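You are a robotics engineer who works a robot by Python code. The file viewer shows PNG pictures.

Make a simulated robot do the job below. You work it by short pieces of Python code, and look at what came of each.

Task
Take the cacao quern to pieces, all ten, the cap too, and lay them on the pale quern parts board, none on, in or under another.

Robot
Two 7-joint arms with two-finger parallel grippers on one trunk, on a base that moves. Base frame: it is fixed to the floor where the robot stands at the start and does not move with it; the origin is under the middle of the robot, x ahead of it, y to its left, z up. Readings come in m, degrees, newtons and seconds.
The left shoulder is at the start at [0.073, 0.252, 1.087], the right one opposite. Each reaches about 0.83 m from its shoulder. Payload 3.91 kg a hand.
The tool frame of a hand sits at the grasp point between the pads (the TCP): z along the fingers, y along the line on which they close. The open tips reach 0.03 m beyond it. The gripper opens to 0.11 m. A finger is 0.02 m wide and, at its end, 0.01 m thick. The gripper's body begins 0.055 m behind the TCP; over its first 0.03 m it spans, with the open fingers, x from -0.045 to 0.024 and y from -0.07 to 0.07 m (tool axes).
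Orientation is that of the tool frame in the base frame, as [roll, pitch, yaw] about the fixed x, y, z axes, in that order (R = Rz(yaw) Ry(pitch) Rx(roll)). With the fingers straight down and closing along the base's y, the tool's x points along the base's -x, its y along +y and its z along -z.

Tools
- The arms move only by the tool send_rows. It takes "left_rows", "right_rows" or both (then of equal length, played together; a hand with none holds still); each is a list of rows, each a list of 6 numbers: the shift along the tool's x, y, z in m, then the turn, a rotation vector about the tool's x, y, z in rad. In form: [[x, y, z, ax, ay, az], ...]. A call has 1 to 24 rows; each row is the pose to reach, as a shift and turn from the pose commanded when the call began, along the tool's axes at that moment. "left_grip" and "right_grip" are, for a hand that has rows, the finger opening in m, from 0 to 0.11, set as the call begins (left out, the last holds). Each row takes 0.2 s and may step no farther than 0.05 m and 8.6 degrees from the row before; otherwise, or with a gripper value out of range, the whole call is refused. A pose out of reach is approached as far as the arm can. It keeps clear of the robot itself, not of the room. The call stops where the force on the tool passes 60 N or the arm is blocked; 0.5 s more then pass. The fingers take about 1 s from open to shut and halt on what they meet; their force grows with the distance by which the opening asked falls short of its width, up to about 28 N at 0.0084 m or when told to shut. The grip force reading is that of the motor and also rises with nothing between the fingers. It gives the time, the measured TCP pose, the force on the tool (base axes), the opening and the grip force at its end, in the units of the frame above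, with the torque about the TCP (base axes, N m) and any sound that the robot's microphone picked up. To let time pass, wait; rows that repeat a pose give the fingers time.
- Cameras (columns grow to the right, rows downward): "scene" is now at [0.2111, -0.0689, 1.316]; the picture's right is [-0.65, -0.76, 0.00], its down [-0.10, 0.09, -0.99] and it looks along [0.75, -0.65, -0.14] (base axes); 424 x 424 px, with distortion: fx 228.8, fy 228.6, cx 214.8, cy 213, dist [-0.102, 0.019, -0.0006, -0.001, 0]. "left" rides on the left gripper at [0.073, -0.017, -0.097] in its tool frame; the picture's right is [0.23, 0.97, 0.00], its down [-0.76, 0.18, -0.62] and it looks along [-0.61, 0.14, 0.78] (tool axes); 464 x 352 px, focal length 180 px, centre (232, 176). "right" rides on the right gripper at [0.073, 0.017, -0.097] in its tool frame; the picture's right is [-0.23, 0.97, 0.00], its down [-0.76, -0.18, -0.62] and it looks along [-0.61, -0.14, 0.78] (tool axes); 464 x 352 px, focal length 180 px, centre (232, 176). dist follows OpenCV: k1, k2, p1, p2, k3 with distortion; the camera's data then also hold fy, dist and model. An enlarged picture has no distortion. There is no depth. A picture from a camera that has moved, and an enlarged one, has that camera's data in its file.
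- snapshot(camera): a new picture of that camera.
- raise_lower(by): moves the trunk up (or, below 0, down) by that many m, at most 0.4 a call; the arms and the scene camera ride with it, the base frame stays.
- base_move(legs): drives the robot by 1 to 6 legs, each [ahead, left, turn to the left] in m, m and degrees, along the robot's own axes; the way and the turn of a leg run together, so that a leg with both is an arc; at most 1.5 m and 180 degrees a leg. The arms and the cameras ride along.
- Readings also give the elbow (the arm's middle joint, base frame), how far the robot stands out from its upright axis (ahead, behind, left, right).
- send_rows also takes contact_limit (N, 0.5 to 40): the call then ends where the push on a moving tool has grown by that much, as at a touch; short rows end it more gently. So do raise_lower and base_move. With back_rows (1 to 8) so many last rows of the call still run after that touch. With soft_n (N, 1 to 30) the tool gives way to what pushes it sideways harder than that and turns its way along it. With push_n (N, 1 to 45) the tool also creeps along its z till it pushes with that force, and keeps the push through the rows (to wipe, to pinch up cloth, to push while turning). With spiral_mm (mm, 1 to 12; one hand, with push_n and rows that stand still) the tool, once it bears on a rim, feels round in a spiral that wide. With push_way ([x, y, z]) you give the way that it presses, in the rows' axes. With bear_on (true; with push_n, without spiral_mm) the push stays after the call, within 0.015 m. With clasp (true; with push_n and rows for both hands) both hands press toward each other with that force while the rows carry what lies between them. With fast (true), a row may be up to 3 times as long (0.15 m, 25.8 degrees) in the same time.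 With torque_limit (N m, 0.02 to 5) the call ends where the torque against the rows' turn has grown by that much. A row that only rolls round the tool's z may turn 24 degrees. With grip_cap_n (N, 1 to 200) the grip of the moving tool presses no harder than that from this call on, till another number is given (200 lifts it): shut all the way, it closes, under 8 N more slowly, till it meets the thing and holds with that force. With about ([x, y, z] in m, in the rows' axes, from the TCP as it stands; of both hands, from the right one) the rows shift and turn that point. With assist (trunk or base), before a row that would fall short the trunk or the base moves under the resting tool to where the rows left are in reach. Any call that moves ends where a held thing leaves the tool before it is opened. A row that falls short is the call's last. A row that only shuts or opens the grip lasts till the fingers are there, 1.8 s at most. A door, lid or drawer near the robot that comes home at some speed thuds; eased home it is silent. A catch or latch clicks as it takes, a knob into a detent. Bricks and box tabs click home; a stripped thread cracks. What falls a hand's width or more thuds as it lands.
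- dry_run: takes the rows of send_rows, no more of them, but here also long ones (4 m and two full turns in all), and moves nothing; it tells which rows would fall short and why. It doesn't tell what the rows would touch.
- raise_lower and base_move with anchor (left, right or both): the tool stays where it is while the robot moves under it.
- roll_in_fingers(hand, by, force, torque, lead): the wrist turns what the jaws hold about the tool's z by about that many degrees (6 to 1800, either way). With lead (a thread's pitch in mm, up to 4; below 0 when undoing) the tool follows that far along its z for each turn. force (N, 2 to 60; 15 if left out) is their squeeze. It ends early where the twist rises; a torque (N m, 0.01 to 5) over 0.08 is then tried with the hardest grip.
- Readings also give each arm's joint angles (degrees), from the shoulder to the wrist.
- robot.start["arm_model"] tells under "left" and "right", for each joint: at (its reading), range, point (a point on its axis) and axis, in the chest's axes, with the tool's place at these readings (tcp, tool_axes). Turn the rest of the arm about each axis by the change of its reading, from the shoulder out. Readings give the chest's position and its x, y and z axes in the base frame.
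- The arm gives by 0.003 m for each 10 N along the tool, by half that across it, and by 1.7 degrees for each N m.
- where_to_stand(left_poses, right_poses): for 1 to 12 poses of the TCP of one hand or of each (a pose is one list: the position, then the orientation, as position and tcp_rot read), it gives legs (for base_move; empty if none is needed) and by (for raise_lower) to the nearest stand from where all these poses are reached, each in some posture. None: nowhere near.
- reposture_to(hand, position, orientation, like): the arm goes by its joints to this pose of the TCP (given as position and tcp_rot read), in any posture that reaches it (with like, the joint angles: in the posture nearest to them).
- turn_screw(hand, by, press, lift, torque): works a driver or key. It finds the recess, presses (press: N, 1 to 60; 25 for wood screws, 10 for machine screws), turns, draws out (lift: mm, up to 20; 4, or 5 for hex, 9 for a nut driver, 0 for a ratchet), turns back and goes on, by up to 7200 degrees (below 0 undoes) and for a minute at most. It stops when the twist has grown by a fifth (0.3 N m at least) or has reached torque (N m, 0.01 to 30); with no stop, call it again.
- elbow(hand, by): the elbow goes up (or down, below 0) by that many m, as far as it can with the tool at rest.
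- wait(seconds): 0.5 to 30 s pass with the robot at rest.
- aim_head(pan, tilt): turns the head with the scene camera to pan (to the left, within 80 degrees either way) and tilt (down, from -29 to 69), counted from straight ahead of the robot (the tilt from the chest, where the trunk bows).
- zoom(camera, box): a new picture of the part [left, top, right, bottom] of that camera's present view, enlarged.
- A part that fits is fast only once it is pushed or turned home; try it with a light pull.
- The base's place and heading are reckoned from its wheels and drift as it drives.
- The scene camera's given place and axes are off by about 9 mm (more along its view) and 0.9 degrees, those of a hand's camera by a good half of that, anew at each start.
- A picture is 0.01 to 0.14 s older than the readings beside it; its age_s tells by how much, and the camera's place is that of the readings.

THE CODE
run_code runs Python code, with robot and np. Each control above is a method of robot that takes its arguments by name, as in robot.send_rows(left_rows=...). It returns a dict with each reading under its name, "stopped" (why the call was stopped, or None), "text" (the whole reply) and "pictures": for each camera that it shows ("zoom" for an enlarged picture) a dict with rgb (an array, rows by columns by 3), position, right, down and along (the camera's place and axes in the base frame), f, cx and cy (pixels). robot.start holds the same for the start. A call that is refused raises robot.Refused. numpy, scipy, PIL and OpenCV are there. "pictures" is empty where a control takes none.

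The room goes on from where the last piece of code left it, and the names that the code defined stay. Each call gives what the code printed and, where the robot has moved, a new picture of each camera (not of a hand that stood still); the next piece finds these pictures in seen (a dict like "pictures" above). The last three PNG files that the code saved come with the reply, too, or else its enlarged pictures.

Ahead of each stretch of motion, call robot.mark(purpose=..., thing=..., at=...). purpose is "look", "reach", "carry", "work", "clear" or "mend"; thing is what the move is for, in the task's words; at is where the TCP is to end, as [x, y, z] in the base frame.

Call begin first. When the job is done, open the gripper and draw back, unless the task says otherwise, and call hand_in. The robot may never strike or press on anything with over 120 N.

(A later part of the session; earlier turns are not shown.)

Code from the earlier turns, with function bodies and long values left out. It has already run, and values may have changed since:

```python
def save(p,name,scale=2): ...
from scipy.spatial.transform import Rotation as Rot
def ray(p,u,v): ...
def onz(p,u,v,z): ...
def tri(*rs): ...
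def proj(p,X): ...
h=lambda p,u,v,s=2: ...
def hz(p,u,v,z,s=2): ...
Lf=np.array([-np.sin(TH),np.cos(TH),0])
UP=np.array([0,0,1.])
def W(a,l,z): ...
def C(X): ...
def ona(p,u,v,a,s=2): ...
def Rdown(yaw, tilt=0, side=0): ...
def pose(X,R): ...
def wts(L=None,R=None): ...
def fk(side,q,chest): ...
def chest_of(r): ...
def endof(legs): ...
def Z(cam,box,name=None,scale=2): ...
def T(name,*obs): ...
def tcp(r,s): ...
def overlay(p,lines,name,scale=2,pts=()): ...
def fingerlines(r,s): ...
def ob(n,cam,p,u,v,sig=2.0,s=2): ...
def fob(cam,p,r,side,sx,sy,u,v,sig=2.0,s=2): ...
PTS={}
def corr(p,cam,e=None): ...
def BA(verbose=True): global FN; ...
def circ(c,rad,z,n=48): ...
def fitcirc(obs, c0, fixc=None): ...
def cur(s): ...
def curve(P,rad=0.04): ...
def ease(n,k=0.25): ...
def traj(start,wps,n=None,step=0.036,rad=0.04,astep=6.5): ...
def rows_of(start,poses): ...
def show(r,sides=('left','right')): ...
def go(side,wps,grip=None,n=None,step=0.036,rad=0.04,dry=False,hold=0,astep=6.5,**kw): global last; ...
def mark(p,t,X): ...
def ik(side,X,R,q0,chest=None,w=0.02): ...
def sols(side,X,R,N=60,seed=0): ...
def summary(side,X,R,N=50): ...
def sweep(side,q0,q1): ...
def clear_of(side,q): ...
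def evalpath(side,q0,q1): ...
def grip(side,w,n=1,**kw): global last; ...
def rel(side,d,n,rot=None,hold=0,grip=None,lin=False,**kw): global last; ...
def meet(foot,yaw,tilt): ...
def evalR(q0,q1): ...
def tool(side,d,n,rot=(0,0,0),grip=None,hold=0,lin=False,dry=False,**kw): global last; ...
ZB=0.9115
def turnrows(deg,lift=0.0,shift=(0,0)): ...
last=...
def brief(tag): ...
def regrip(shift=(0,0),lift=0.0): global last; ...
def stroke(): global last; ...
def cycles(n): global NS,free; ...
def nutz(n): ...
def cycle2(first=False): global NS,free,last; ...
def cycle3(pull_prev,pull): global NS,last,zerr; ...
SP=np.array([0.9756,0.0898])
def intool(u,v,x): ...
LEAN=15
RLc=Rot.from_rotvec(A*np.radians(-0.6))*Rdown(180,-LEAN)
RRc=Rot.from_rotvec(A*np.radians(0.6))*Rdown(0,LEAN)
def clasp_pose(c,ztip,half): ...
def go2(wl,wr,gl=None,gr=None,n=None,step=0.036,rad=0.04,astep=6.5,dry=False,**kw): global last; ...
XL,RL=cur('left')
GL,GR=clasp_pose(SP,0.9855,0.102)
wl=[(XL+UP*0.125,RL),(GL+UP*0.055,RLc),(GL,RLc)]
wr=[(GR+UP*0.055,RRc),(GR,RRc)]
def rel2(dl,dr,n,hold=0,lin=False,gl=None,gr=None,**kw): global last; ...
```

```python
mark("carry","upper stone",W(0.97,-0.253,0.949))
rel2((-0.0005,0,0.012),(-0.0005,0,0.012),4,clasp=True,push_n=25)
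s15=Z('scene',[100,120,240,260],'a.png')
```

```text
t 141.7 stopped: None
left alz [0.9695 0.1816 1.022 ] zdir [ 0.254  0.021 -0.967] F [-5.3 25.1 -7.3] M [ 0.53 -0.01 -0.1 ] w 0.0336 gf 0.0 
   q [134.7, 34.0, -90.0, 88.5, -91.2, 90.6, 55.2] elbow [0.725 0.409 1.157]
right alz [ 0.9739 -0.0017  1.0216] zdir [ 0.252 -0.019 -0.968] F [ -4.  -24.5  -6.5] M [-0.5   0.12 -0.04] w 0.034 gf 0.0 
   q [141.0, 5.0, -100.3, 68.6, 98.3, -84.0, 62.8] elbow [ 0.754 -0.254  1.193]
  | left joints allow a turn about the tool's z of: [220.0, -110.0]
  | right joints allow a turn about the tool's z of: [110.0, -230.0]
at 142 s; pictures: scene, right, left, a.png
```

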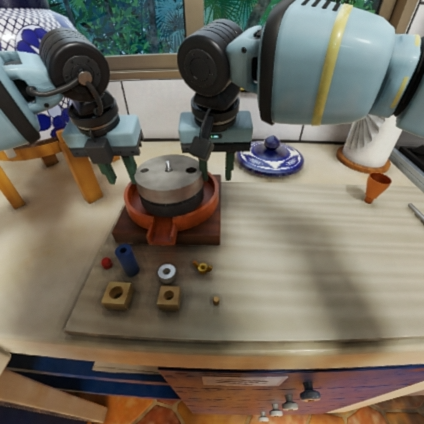

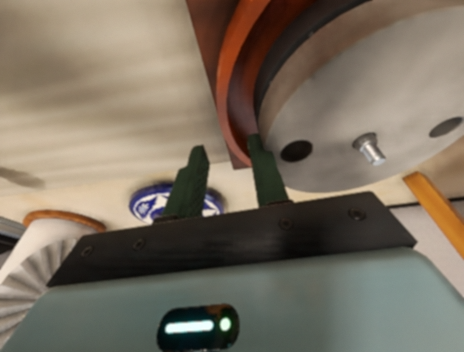

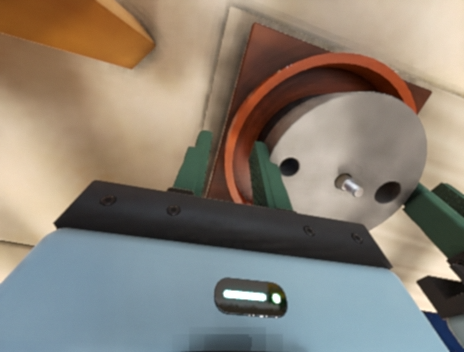

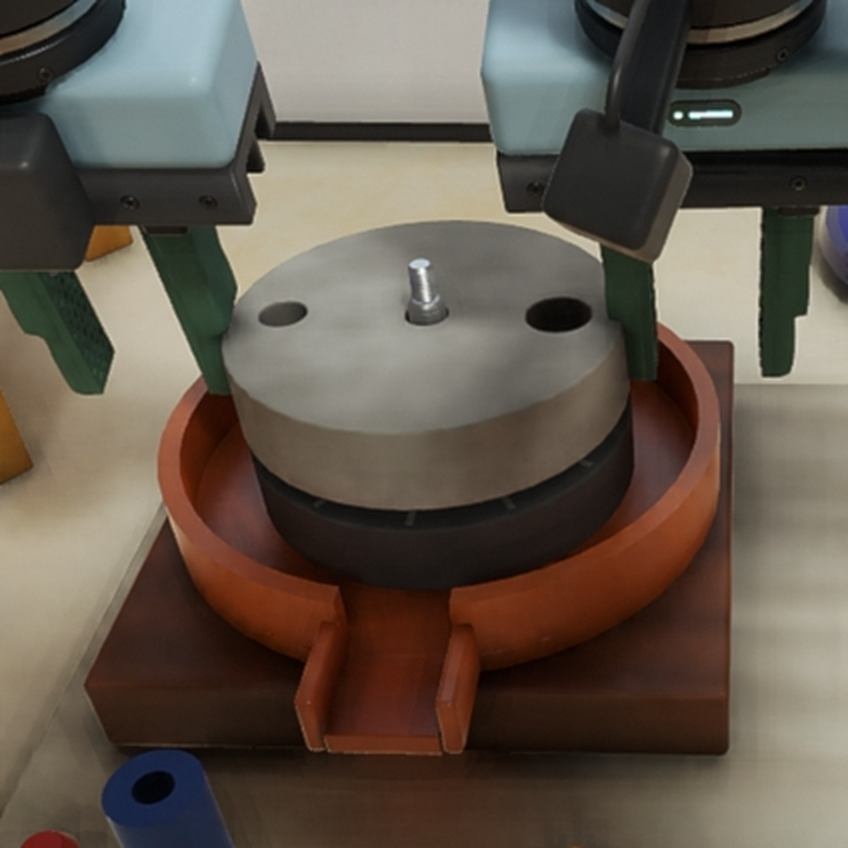

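```python
def path2(offs,n=None,step=0.02,rad=0.03,hold=0,dry=False,**kw):
    global last
    I=Rot.identity(); tr=traj((np.zeros(3),I),[(W(*o),None) for o in offs],n,step,rad); a={}
    for s in ('left','right'):
        R=cur(s)[1]; rows=[list(map(float,np.r_[R.inv().apply(X),0,0,0])) for X,_ in tr]; a[s+'_rows']=rows+[rows[-1]]*hold
    if dry: r=robot.dry_run(**a); print(len(tr),r['text']); return r
    last=robot.send_rows(**a,**kw); show(last); return last
path2([(-0.0015,0,0.008),(-0.0015,0,0.064)],n=9,rad=0.004,clasp=True,push_n=27)
s15=Z('scene',[100,100,250,250],'a.png')
```

```text
t 144.0 stopped: None
left alz [0.9714 0.1803 1.0874] zdir [ 0.255  0.019 -0.967] F [-1.3 27.6 -6. ] M [ 0.59 -0.04  0.05] w 0.033 gf 0.1 
   q [139.9, 31.7, -86.9, 83.0, -87.8, 96.8, 52.6] elbow [0.727 0.396 1.183]
right alz [ 0.9736 -0.0001  1.0863] zdir [ 0.253 -0.021 -0.967] F [  0.1 -27.9  -3.7] M [-0.43  0.11 -0.09] w 0.0333 gf 0.0 
   q [145.1, 3.2, -96.0, 62.3, 100.4, -90.6, 59.1] elbow [ 0.744 -0.243  1.218]
  | left joints allow a turn about the tool's z of: [220.0, -120.0]
  | right joints allow a turn about the tool's z of: [110.0, -230.0]
at 144 s; pictures: scene, right, left, a.png
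```

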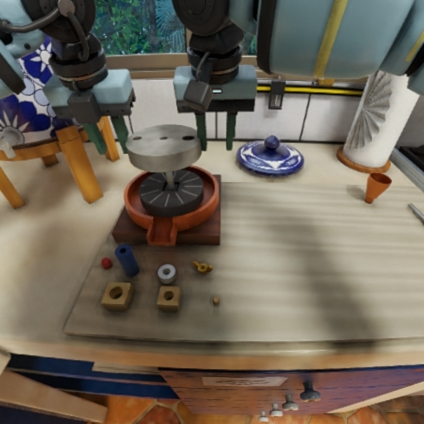

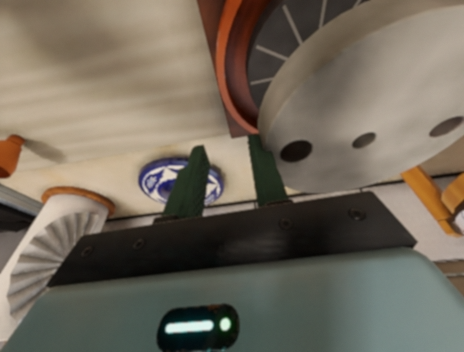

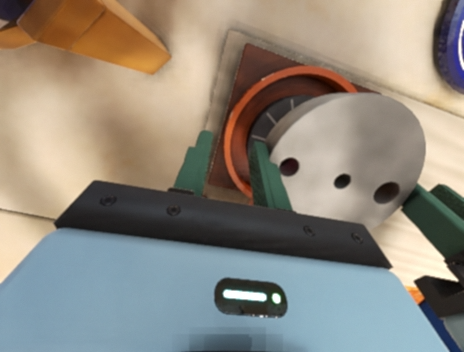

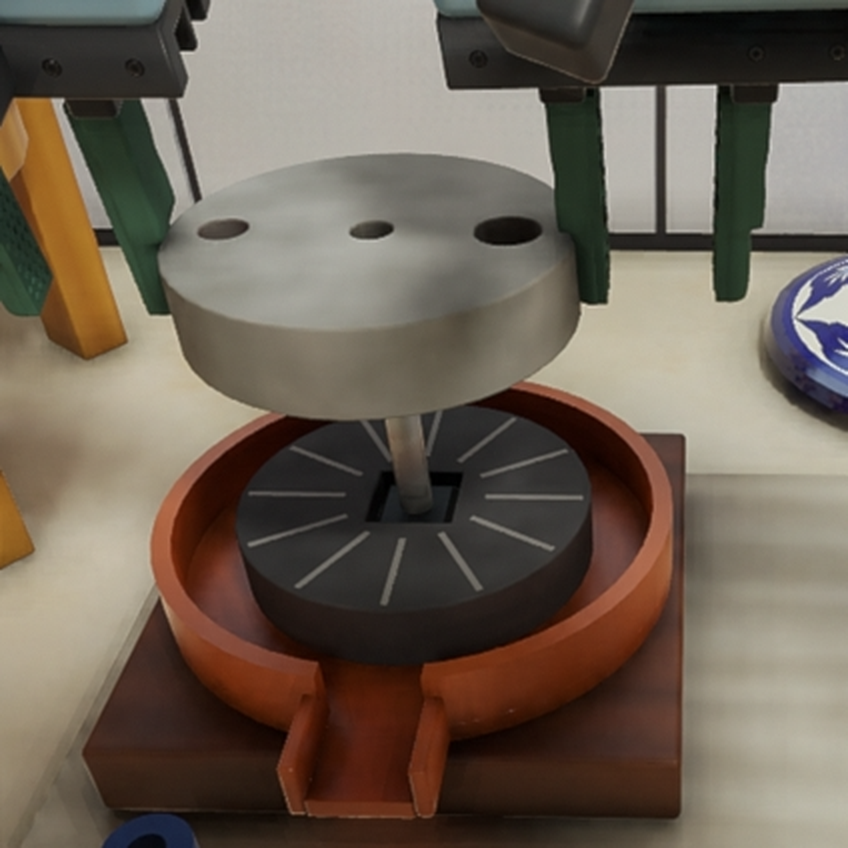

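```python
dz=1.0868-1.0145   # lifted so far
drop=(0.977+dz)-ZB
offs=[(0,-0.242,0.002),(0,-0.242,-(drop-0.008))]
r=path2(offs,step=0.028,rad=0.04,dry=True)
if 'every row' in r['text']:
    path2(offs,step=0.028,rad=0.04,clasp=True,push_n=27)
Z('scene',[190,120,360,290],'a.png');
```

```text
17 every row is in reach
t 147.9 stopped: None
left alz [ 0.967  -0.0959  0.9733] zdir [ 0.266 -0.013 -0.964] F [-7.8 17.3 16.7] M [-0.19 -0.05 -0.21] w 0.0382 gf 1.1 
   q [130.0, -8.5, -91.6, 56.3, -94.5, 85.5, 65.6] elbow [0.763 0.17  1.137]
right alz [ 0.9724 -0.2049  0.9602] zdir [ 0.257  0.035 -0.966] F [  2.1 -12.2   6.1] M [1.14 0.28 0.21] w 0.0384 gf 0.1 
   q [130.1, 38.3, -93.9, 91.2, 86.8, -81.2, 53.5] elbow [ 0.714 -0.438  1.13 ]
  | left joints allow a turn about the tool's z of: [70.0, -110.0]
  | right joints allow a turn about the tool's z of: [120.0, -220.0]
  | heard: thud
at 148 s; pictures: scene, right, left, a.png
```

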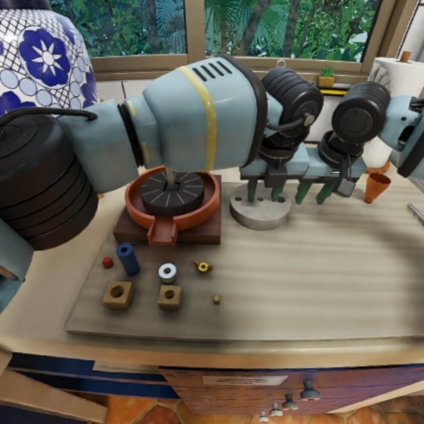

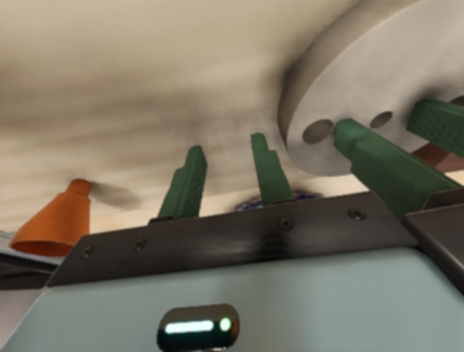

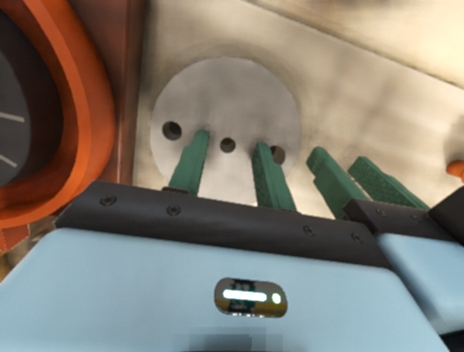

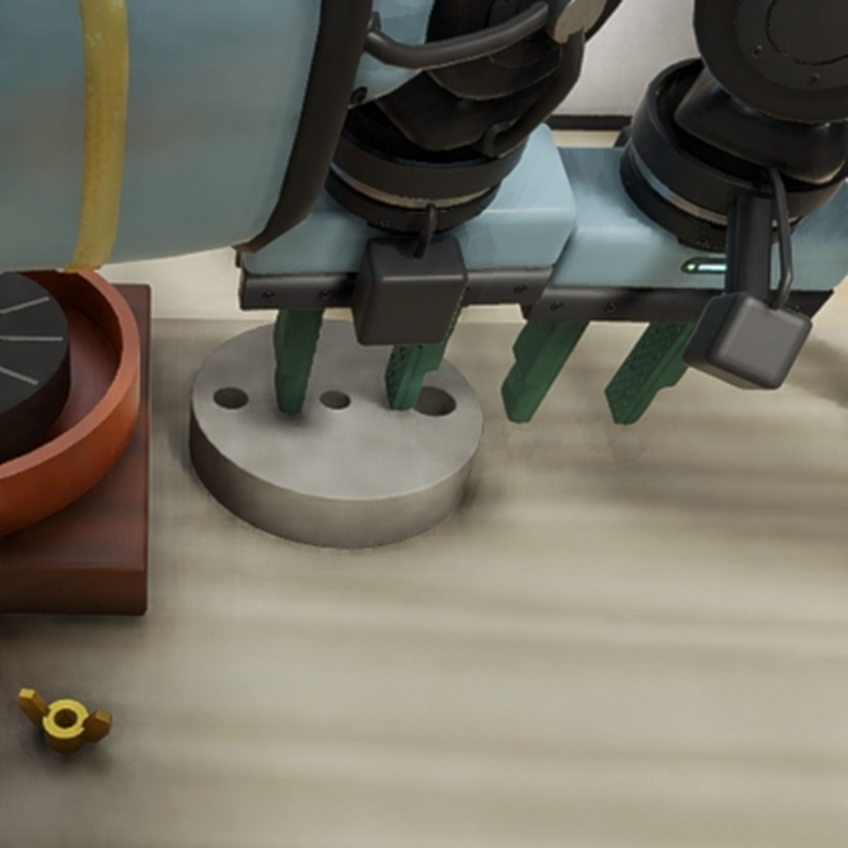

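```python
XL,RL=cur('left'); XR,RR=cur('right')
mark("mend","upper stone",XL+UP*0.1+Lf*0.04)
go2([(XL+UP*0.04,RL),(XL+UP*0.12+Lf*0.04,RL)],[(XR-Lf*0.03+UP*0.01,RR),(XR-Lf*0.04+UP*0.12,RR)],n=8,rad=0.02)
s16=Z('scene',[100,130,320,350],'a.png'); l10=Z('left',[0,0,330,250],'b.png')
```

```text
t 150.0 stopped: None
left alz [ 0.9677 -0.0635  1.0851] zdir [ 0.259 -0.011 -0.966] F [ 1.2 -0.8  0.4] M [ 0.01  0.01 -0.02] w 0.0379 gf 0.0 
   q [139.2, -5.5, -86.0, 53.8, -89.0, 94.6, 60.0] elbow [0.751 0.186 1.196]
right alz [ 0.9723 -0.2383  1.0779] zdir [ 0.257  0.01  -0.966] F [ 0.5  0.  -0.1] M [ 0.03 -0.    0.02] w 0.0384 gf 0.1 
   q [139.3, 38.5, -88.5, 84.5, 93.0, -93.7, 46.0] elbow [ 0.701 -0.436  1.179]
  | left joints allow a turn about the tool's z of: [230.0, -110.0]
  | right joints allow a turn about the tool's z of: [120.0, -210.0]
at 150 s; pictures: scene, right, left, a.png, b.png
```

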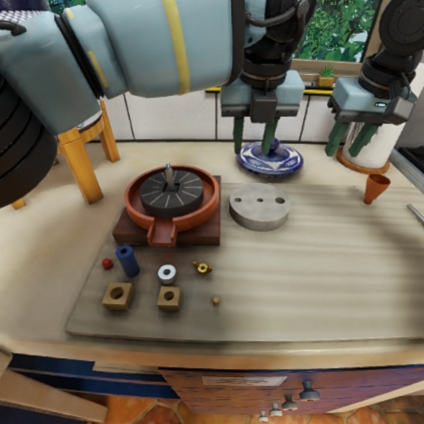

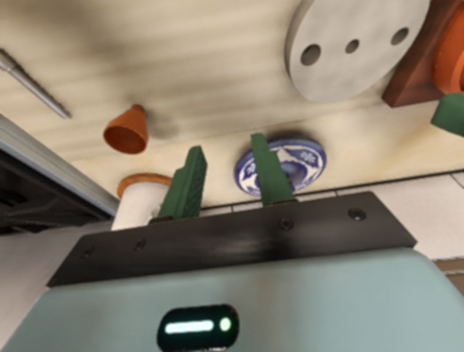

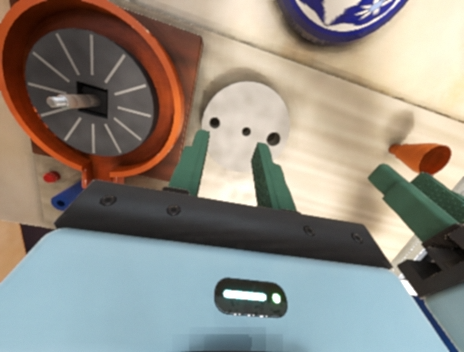

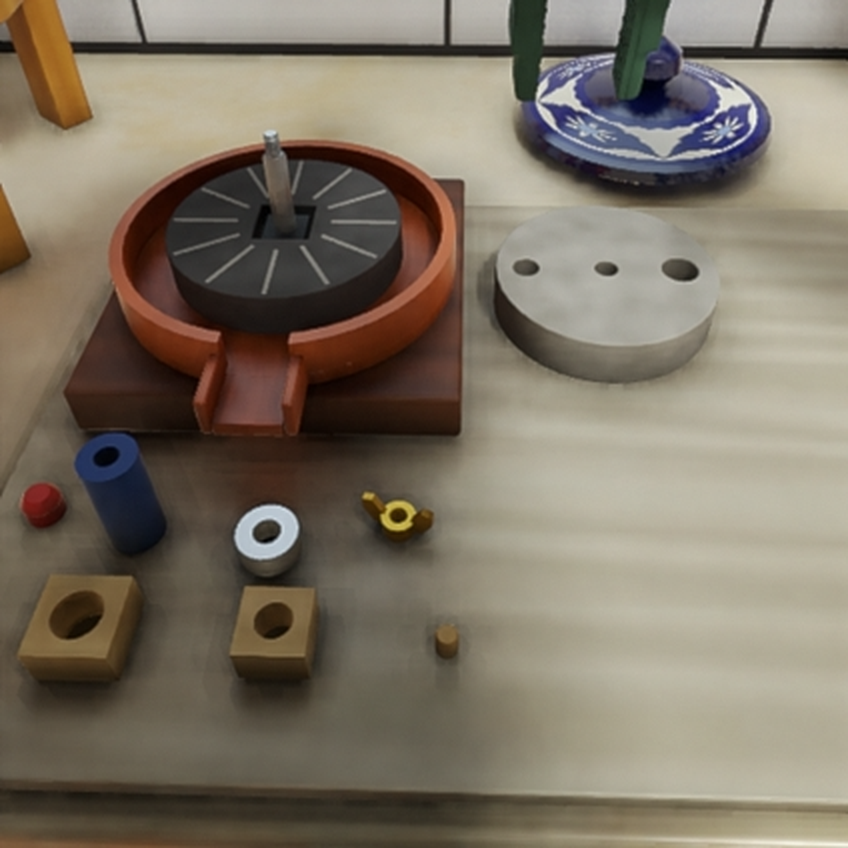

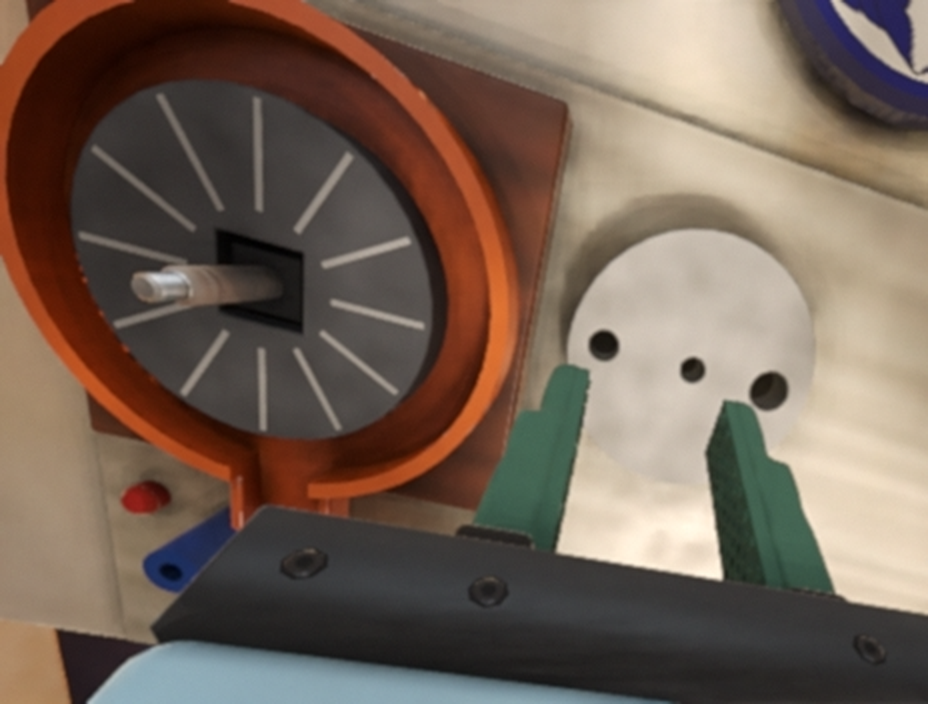

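```python
sc=corr(s16,'scene'); lc=corr(l10,'left')
US=T('upper stone centre',(sc,606,268),(lc,692,369)); print(C(hz(lc,692,369,0.9415)),C(hz(sc,606,268,0.9415)))
T('spindle',(sc,270,134),(lc,143,287))
r8=Z('right',[0,0,232,176],'c.png'); rc=corr(r8,'right')
lines=[circ(SP,0.0885,0.9735),circ(SP,0.0955,0.9735),circ(SP,0.0658,0.977),circ(C(US),0.0658,0.9415)]
overlay(sc,lines,'a.png'); overlay(lc,lines,'b.png');
```

```text
upper stone centre [ 0.976  -0.0934  0.9391] [1.1 1.1]
[ 0.9762 -0.094   0.9415] [ 0.9729 -0.0915  0.9415]
spindle [0.9773 0.0911 1.0314] [0.2 0.2]
at 150 s; pictures: c.png, a.png, b.png
```

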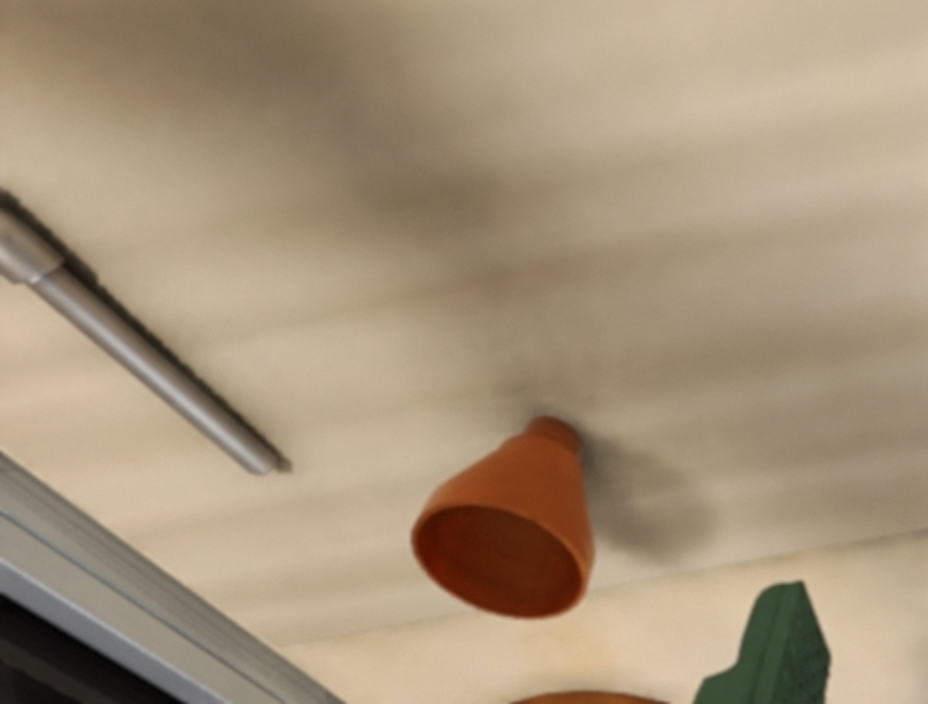

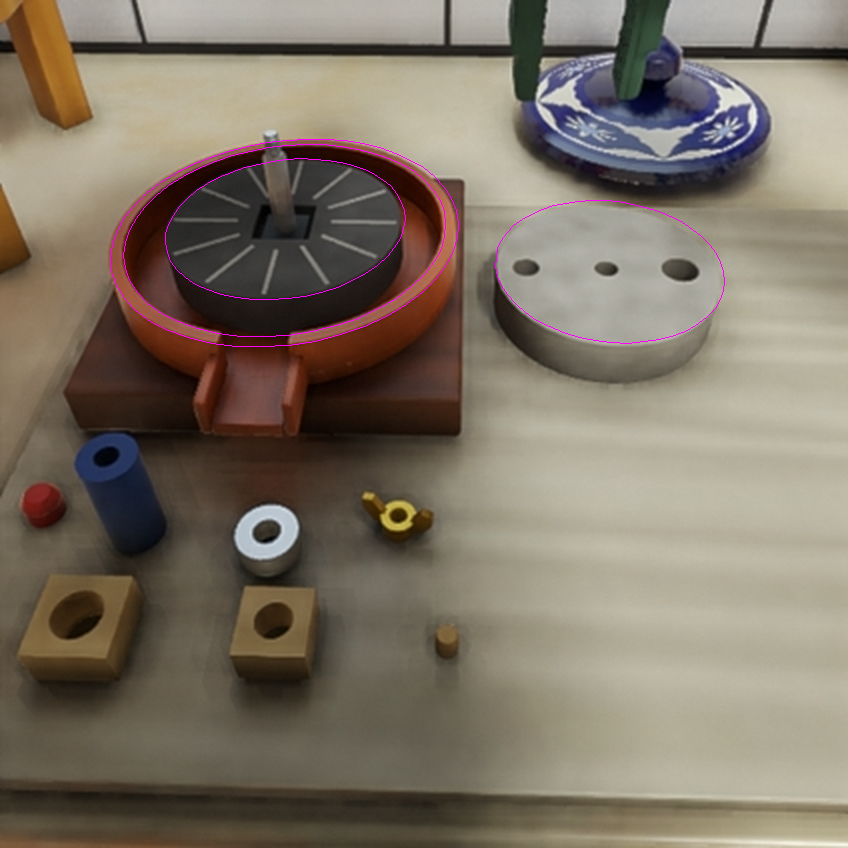

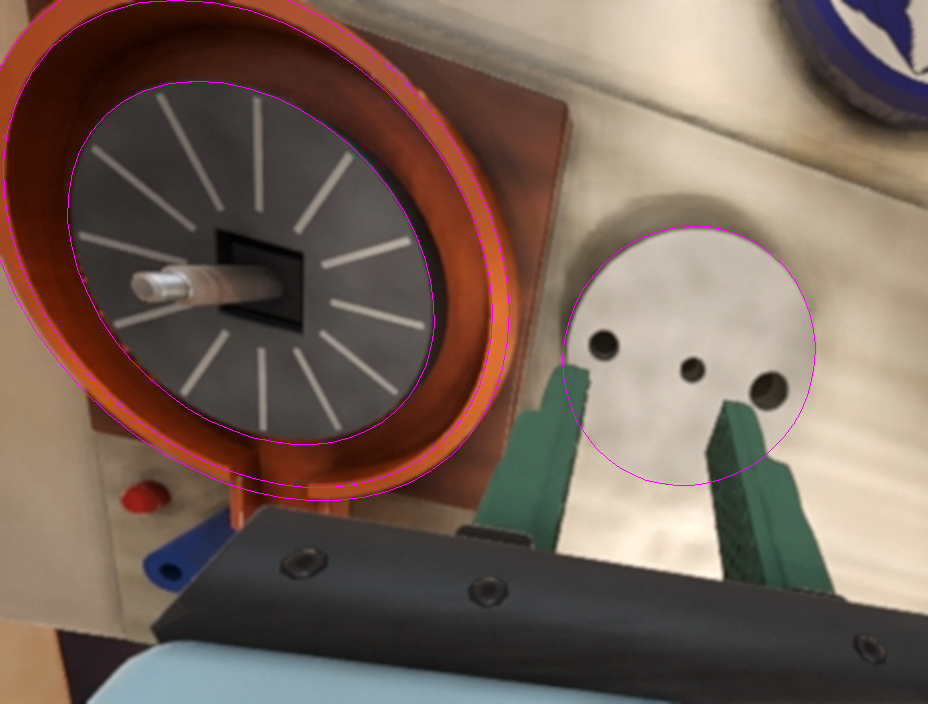

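```python
print('peg',C(hz(rc,45,268,0.9185)),C(hz(rc,266,463,0.9165)),'hopper',C(hz(rc,502,560,0.9795)))
TC=np.array([0.9763,0.0902])
RLp=Rdown(180,-LEAN); RRp=Rdown(0,LEAN)
GL,GR=clasp_pose(TC,0.955,0.092)
wl=[(GL+UP*0.105,RLp),(GL,RLp)]; wr=[(GR+UP*0.10,RRp),(GR,RRp)]
r=go2(wl,wr,dry=True,rad=0.04,step=0.028)
if 'every row' in r['text']:
    mark("reach","tray with the lower stone",GR)
    GLa,GRa=GL+UP*0.028,GR+UP*0.028
    go2([wl[0],(GLa,RLp)],[wr[0],(GRa,RRp)],gl=0.019,gr=0.019,rad=0.035,step=0.03)
    print(C(GLa),C(GRa))
    s17=Z('scene',[100,120,240,260],'a.png'); l11=Z('left',[170,70,330,191],'b.png'); r9=Z('right',[150,70,310,191],'c.png')
```

```text
peg [ 0.915  -0.4638  0.9185] [ 0.9812 -0.4649  0.9165] hopper [ 0.9981 -0.365   0.9795]
15 every row is in reach
t 153.0 stopped: None
left alz [0.9728 0.1821 1.0088] zdir [ 0.262 -0.004 -0.965] F [-0.6  0.3 -0.2] M [ 0.02 -0.02 -0.03] w 0.0189 gf 0.0 
   q [131.0, 35.2, -87.4, 89.5, -93.7, 89.7, 54.8] elbow [0.726 0.417 1.142]
right alz [ 0.9719 -0.0002  1.0101] zdir [ 0.255 -0.001 -0.967] F [ 0.1  0.1 -0.4] M [-0.01  0.03  0.02] w 0.0192 gf 0.2 
   q [134.5, 6.7, -92.8, 71.2, 90.1, -87.0, 64.3] elbow [ 0.761 -0.264  1.171]
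  | left joints allow a turn about the tool's z of: [220.0, -120.0]
  | right joints allow a turn about the tool's z of: [100.0, -230.0]
[0.9715 0.1822 1.012 ] [ 0.9715 -0.0018  1.012 ]
at 153 s; pictures: scene, right, left, a.png, b.png, c.png
```

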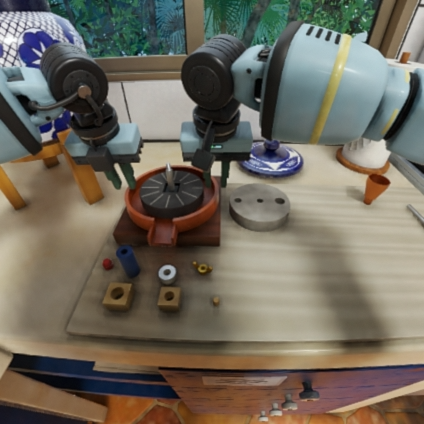

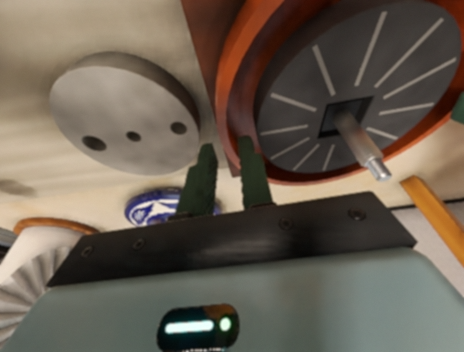

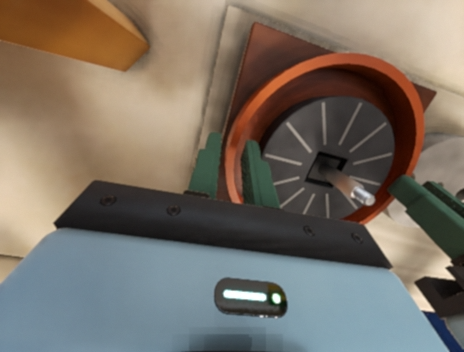

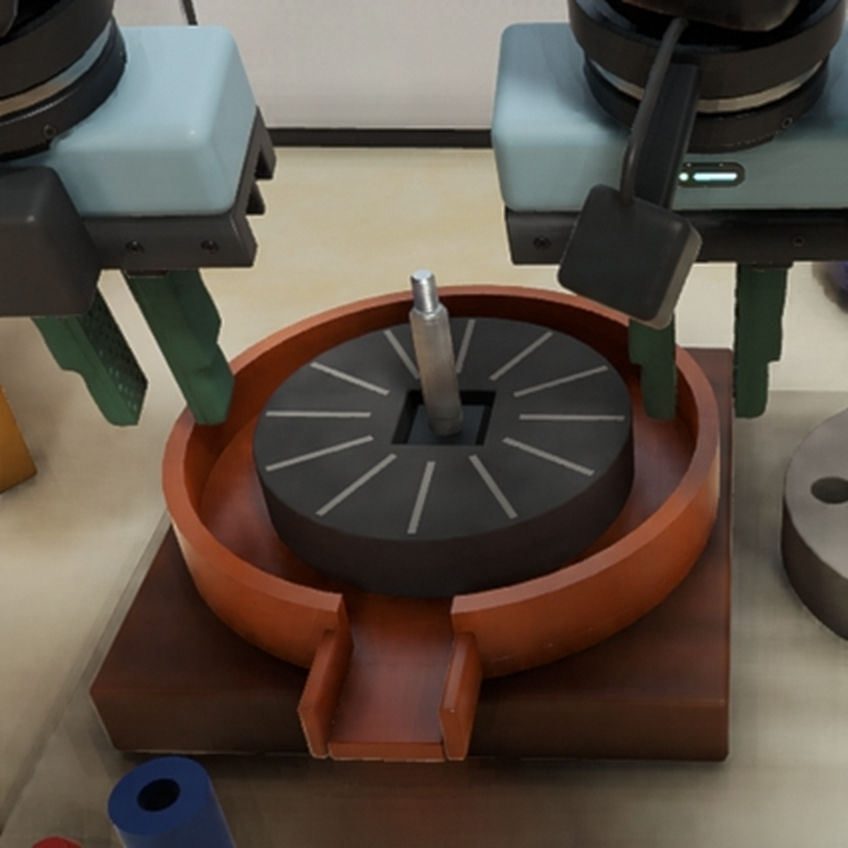

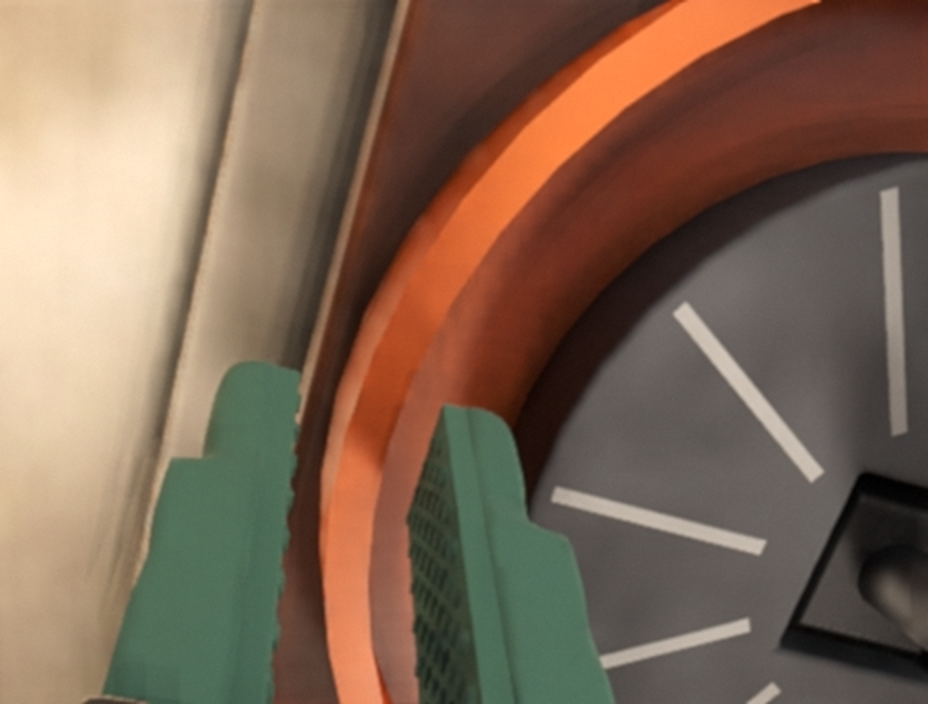

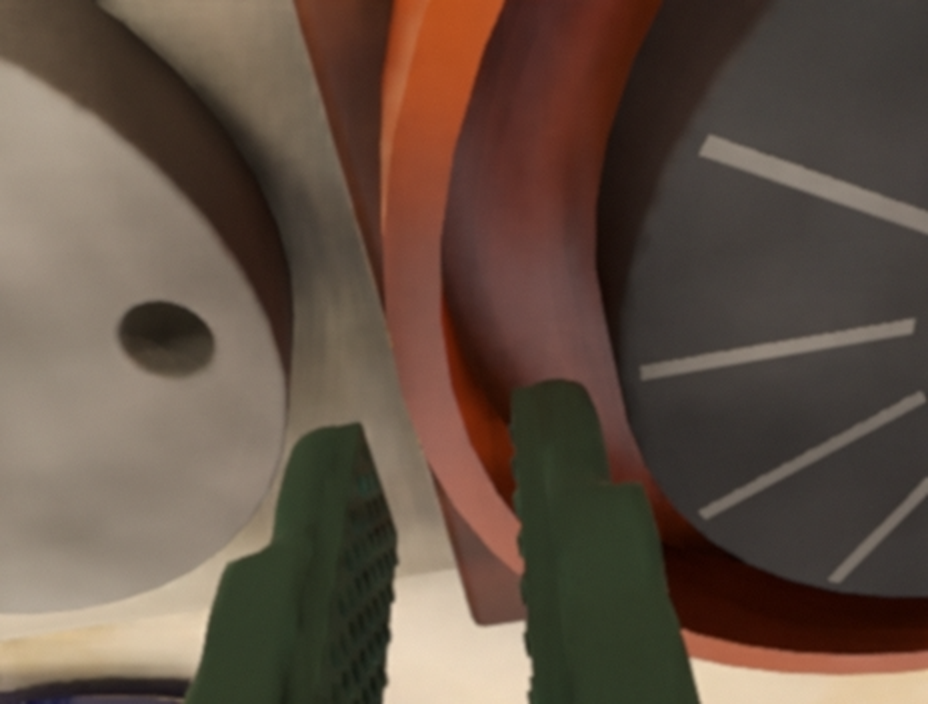

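```python
lc=corr(l11,'left'); rc=corr(r9,'right')
for nm,cam,side,uvs in [('Louter',lc,'left',[(345,420),(327,500),(326,580)]),('Linner',lc,'left',[(392,430),(376,510),(371,590)]),('Router',rc,'right',[(392,330),(410,410),(440,480)]),('Rinner',rc,'right',[(444,310),(458,400),(490,475)])]:
    P=[C(hz(cam,u,v,0.9735)) for u,v in uvs]; print(nm,[(round(p[0],4),round(p[1],4),round(np.hypot(*(p[:2]-TC)),4)) for p in P])
print(C(cur('left')[0]),C(cur('right')[0]),last['trunk travel left (down, up)'])
```

```text
Louter [(np.float64(0.9831), np.float64(0.185), np.float64(0.095)), (np.float64(0.97), np.float64(0.1849), np.float64(0.095)), (np.float64(0.9566), np.float64(0.1822), np.float64(0.0941))]
Linner [(np.float64(0.9831), np.float64(0.1775), np.float64(0.0876)), (np.float64(0.97), np.float64(0.1769), np.float64(0.087)), (np.float64(0.9564), np.float64(0.1745), np.float64(0.0867))]
Router [(np.float64(0.9616), np.float64(-0.0042), np.float64(0.0955)), (np.float64(0.9759), np.float64(-0.0055), np.float64(0.0957)), (np.float64(0.991), np.float64(-0.0047), np.float64(0.0961))]
Rinner [(np.float64(0.9603), np.float64(0.0033), np.float64(0.0883)), (np.float64(0.9759), np.float64(0.0016), np.float64(0.0886)), (np.float64(0.992), np.float64(0.003), np.float64(0.0886))]
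[0.9728 0.1821 1.0088] [ 0.9719 -0.0002  1.0101] [-0.349, 0.165]
at 153 s; pictures: none, as the robot has not moved
```

```python
rel2((-0.0008,-0.0008,-0.025),(0,-0.0015,-0.026),4)
rT0=last
last=robot.send_rows(left_rows=[[0]*6],right_rows=[[0]*6],left_grip=0.0,right_grip=0.0); show(last)
Z('scene',[100,120,240,260],'a.png');
```

```text
t 154.3 stopped: None
left alz [0.9711 0.181  0.9863] zdir [ 0.262 -0.004 -0.965] F [-0.2  0.2 -0.6] M [ 0.01 -0.01  0.04] w 0.0189 gf 0.2 
   q [128.8, 35.6, -88.2, 91.0, -95.6, 87.7, 55.9] elbow [0.728 0.418 1.133]
right alz [ 0.9729 -0.0028  0.985 ] zdir [ 0.255 -0.001 -0.967] F [0.5 0.  0.1] M [-0.02  0.04  0.04] w 0.0192 gf 0.1 
   q [132.0, 7.3, -93.6, 72.5, 88.0, -85.1, 65.2] elbow [ 0.768 -0.267  1.157]
  | left joints allow a turn about the tool's z of: [220.0, -110.0]
  | right joints allow a turn about the tool's z of: [110.0, -230.0]
t 154.9 stopped: None
left alz [0.9706 0.1802 0.986 ] zdir [ 0.26  -0.008 -0.965] F [-2.8 -2.9  0.2] M [ 0.01  0.01 -0.47] w 0.0058 gf 28.0 
   q [128.8, 35.6, -88.1, 91.2, -95.4, 87.6, 55.1] elbow [0.728 0.418 1.133]
right alz [ 0.9731 -0.0016  0.9845] zdir [ 0.257 -0.002 -0.966] F [2.6 2.3 0.1] M [-0.01  0.01 -0.37] w 0.0058 gf 27.8 
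   q [132.1, 7.1, -93.7, 72.2, 88.0, -85.1, 65.7] elbow [ 0.768 -0.266  1.153]
  | left joints allow a turn about the tool's z of: [220.0, -110.0]
  | right joints allow a turn about the tool's z of: [110.0, -230.0]
at 155 s; pictures: scene, right, left, a.png
```

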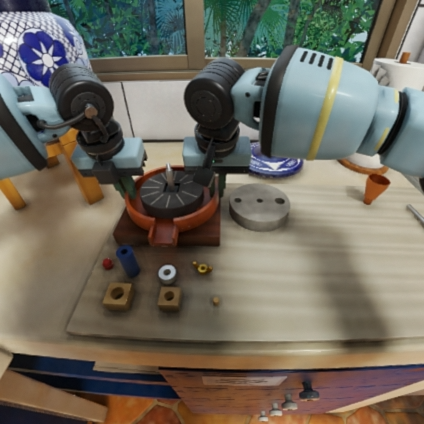

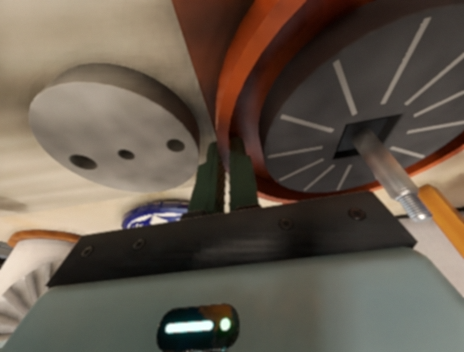

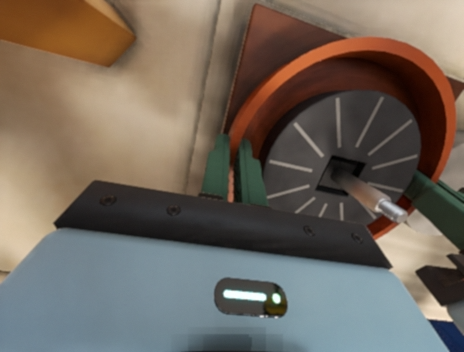

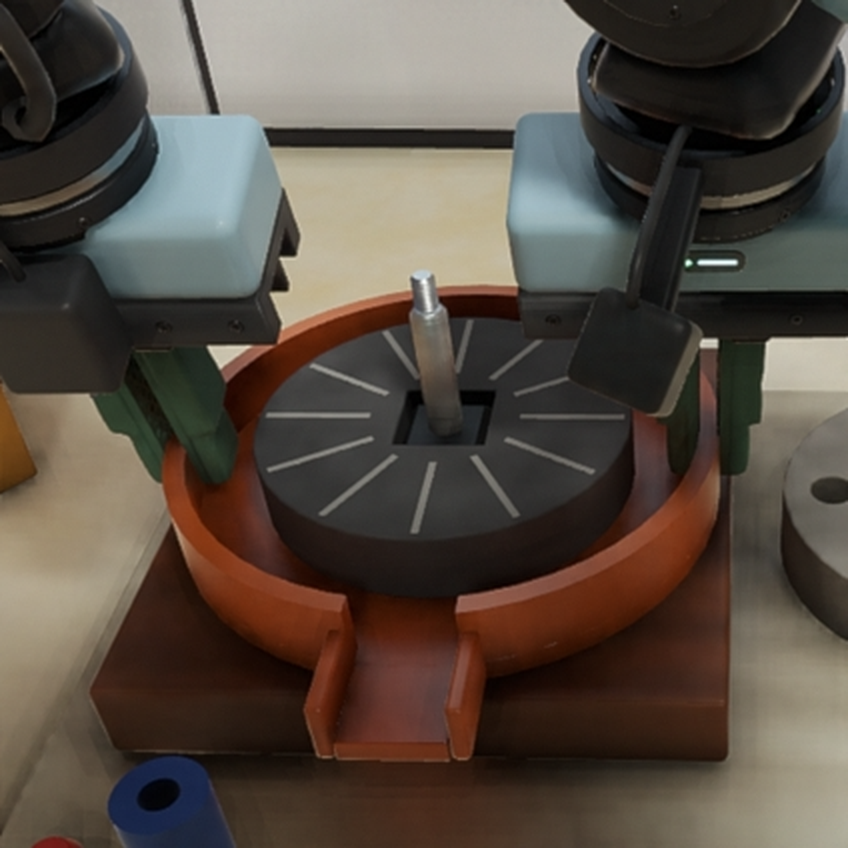

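```python
RC={s:tcp(rT0,s)[1] for s in ('left','right')}
def path2(offs,n=None,step=0.02,rad=0.03,hold=0,dry=False,lin=False,**kw):
    global last
    I=Rot.identity()
    tr=[(W(*offs[0])*t,I) for t in np.arange(1,n+1)/n] if lin else traj((np.zeros(3),I),[(W(*o),None) for o in offs],n,step,rad); a={}
    for s in ('left','right'):
        rows=[list(map(float,np.r_[RC[s].inv().apply(X),0,0,0])) for X,_ in tr]; a[s+'_rows']=rows+[rows[-1]]*hold
    if dry: r=robot.dry_run(**a); print(len(tr),r['text']); return r
    last=robot.send_rows(**a,**kw); show(last); return last
mark("carry","tray with the lower stone",W(0.845,-0.442,0.955))
path2([(-0.001,0,0.02)],n=5,contact_limit=18)
Z('scene',[100,120,240,260],'a.png');
```

```text
t 156.3 stopped: None
left alz [0.9701 0.18   1.0021] zdir [ 0.257 -0.011 -0.966] F [-2.3 -3.5 -6.4] M [-0.07 -0.14 -0.63] w 0.0055 gf 27.7 
   q [130.1, 35.5, -87.2, 90.8, -94.1, 89.3, 54.5] elbow [0.727 0.418 1.138]
right alz [ 0.9729 -0.0014  1.0011] zdir [ 0.255 -0.004 -0.967] F [ 6.8  4.3 -6.8] M [ 0.03 -0.04 -0.35] w 0.0057 gf 27.5 
   q [133.3, 7.0, -92.5, 71.7, 88.8, -86.8, 65.3] elbow [ 0.765 -0.263  1.162]
  | left joints allow a turn about the tool's z of: [220.0, -120.0]
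  | right joints allow a turn about the tool's z of: [100.0, -230.0]
at 156 s; pictures: scene, right, left, a.png
```

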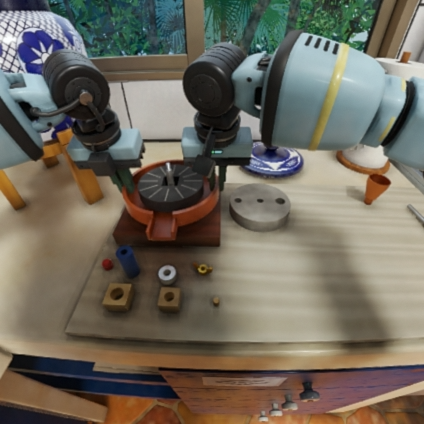

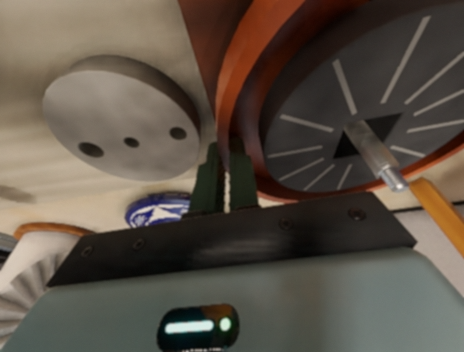

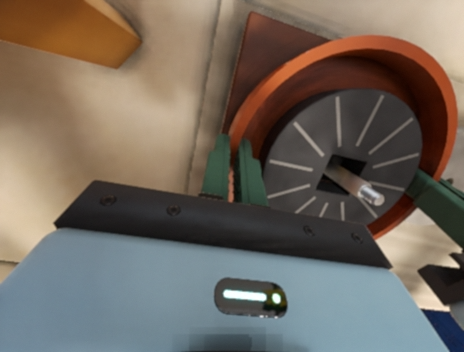

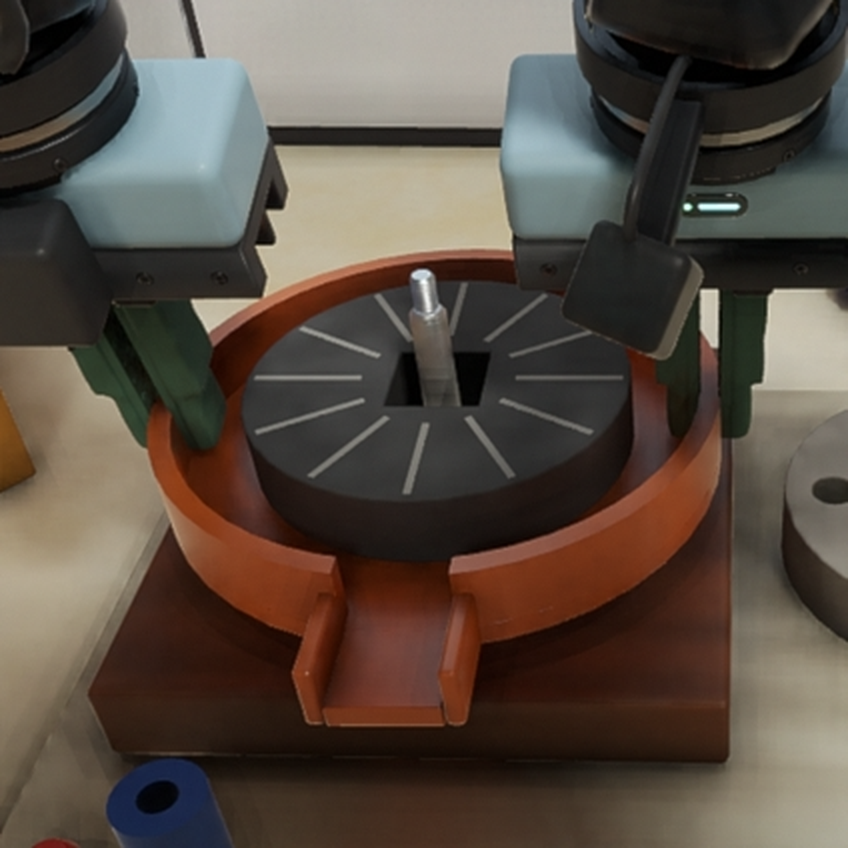

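```python
r=path2([(0.0007,0,0.091)],n=9,dry=True)
if 'every row' in r['text']: path2([(0.0007,0,0.091)],n=9)
Z('scene',[90,90,260,260],'a.png');
```

```text
9 every row is in reach
t 158.5 stopped: None
left alz [0.971  0.1801 1.0927] zdir [ 0.255 -0.012 -0.967] F [-6.5 -3.7 -6.1] M [-0.06  0.02 -0.62] w 0.0056 gf 28.1 
   q [136.8, 32.1, -83.2, 83.1, -89.1, 97.3, 50.4] elbow [0.723 0.401 1.185]
right alz [ 0.9731 -0.0019  1.0922] zdir [ 0.257 -0.006 -0.966] F [ 6.   3.7 -8. ] M [-0.04  0.02 -0.45] w 0.0056 gf 28.3 
   q [139.6, 4.0, -87.9, 63.1, 92.8, -94.5, 59.8] elbow [ 0.755 -0.25   1.208]
  | left joints allow a turn about the tool's z of: [220.0, -120.0]
  | right joints allow a turn about the tool's z of: [110.0, -230.0]
at 159 s; pictures: scene, right, left, a.png
```

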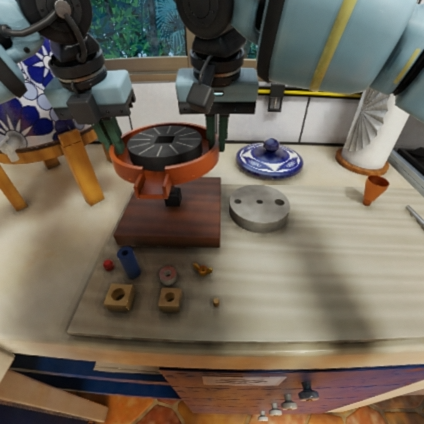

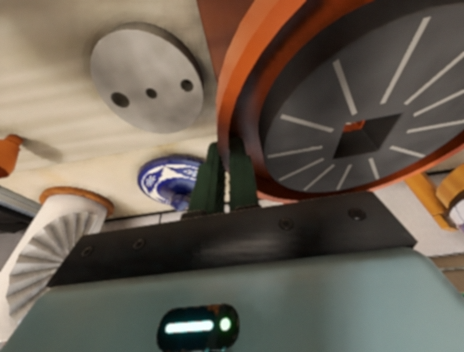

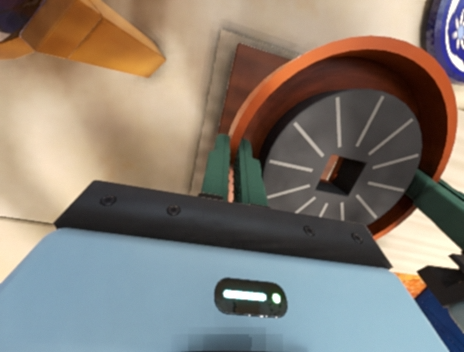

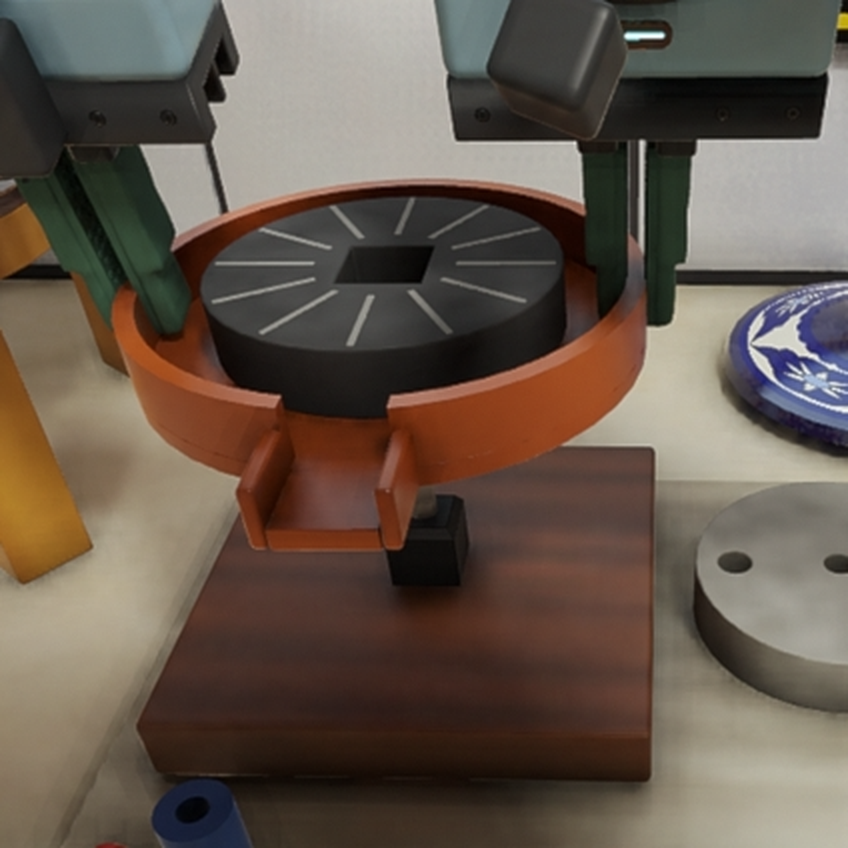

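```python
last=robot.base_move(legs=[[0,-0.24,0]]); show(last); print(last['robot x, y, heading'])
rG=last
s18=Z('scene',[0,130,200,330],'a.png')
ss=robot.snapshot(camera='scene')['pictures']['scene']
overlay(corr(s18,'scene'),[],'b.png',pts=[PTS[n] for n in PTS if n.startswith(('b1','b2','base','board','pin','spindle'))]);
```

```text
t 161.1 stopped: None
left alz [ 0.9698 -0.0602  1.0922] zdir [ 0.255 -0.011 -0.967] F [-6.2 -4.  -5.9] M [-0.06  0.01 -0.54] w 0.0056 gf 28.0 
   q [136.8, 32.1, -83.2, 83.1, -89.1, 97.3, 50.4] elbow [0.724 0.164 1.185]
right alz [ 0.9712 -0.2404  1.0916] zdir [ 0.254 -0.004 -0.967] F [ 6.2  3.5 -8.3] M [-0.02 -0.03 -0.44] w 0.0056 gf 27.7 
   q [139.6, 4.1, -87.8, 63.1, 92.8, -94.5, 59.8] elbow [ 0.752 -0.485  1.206]
[0.1172, -0.4239, -41.8]
at 161 s; pictures: scene, right, left, a.png, b.png
```

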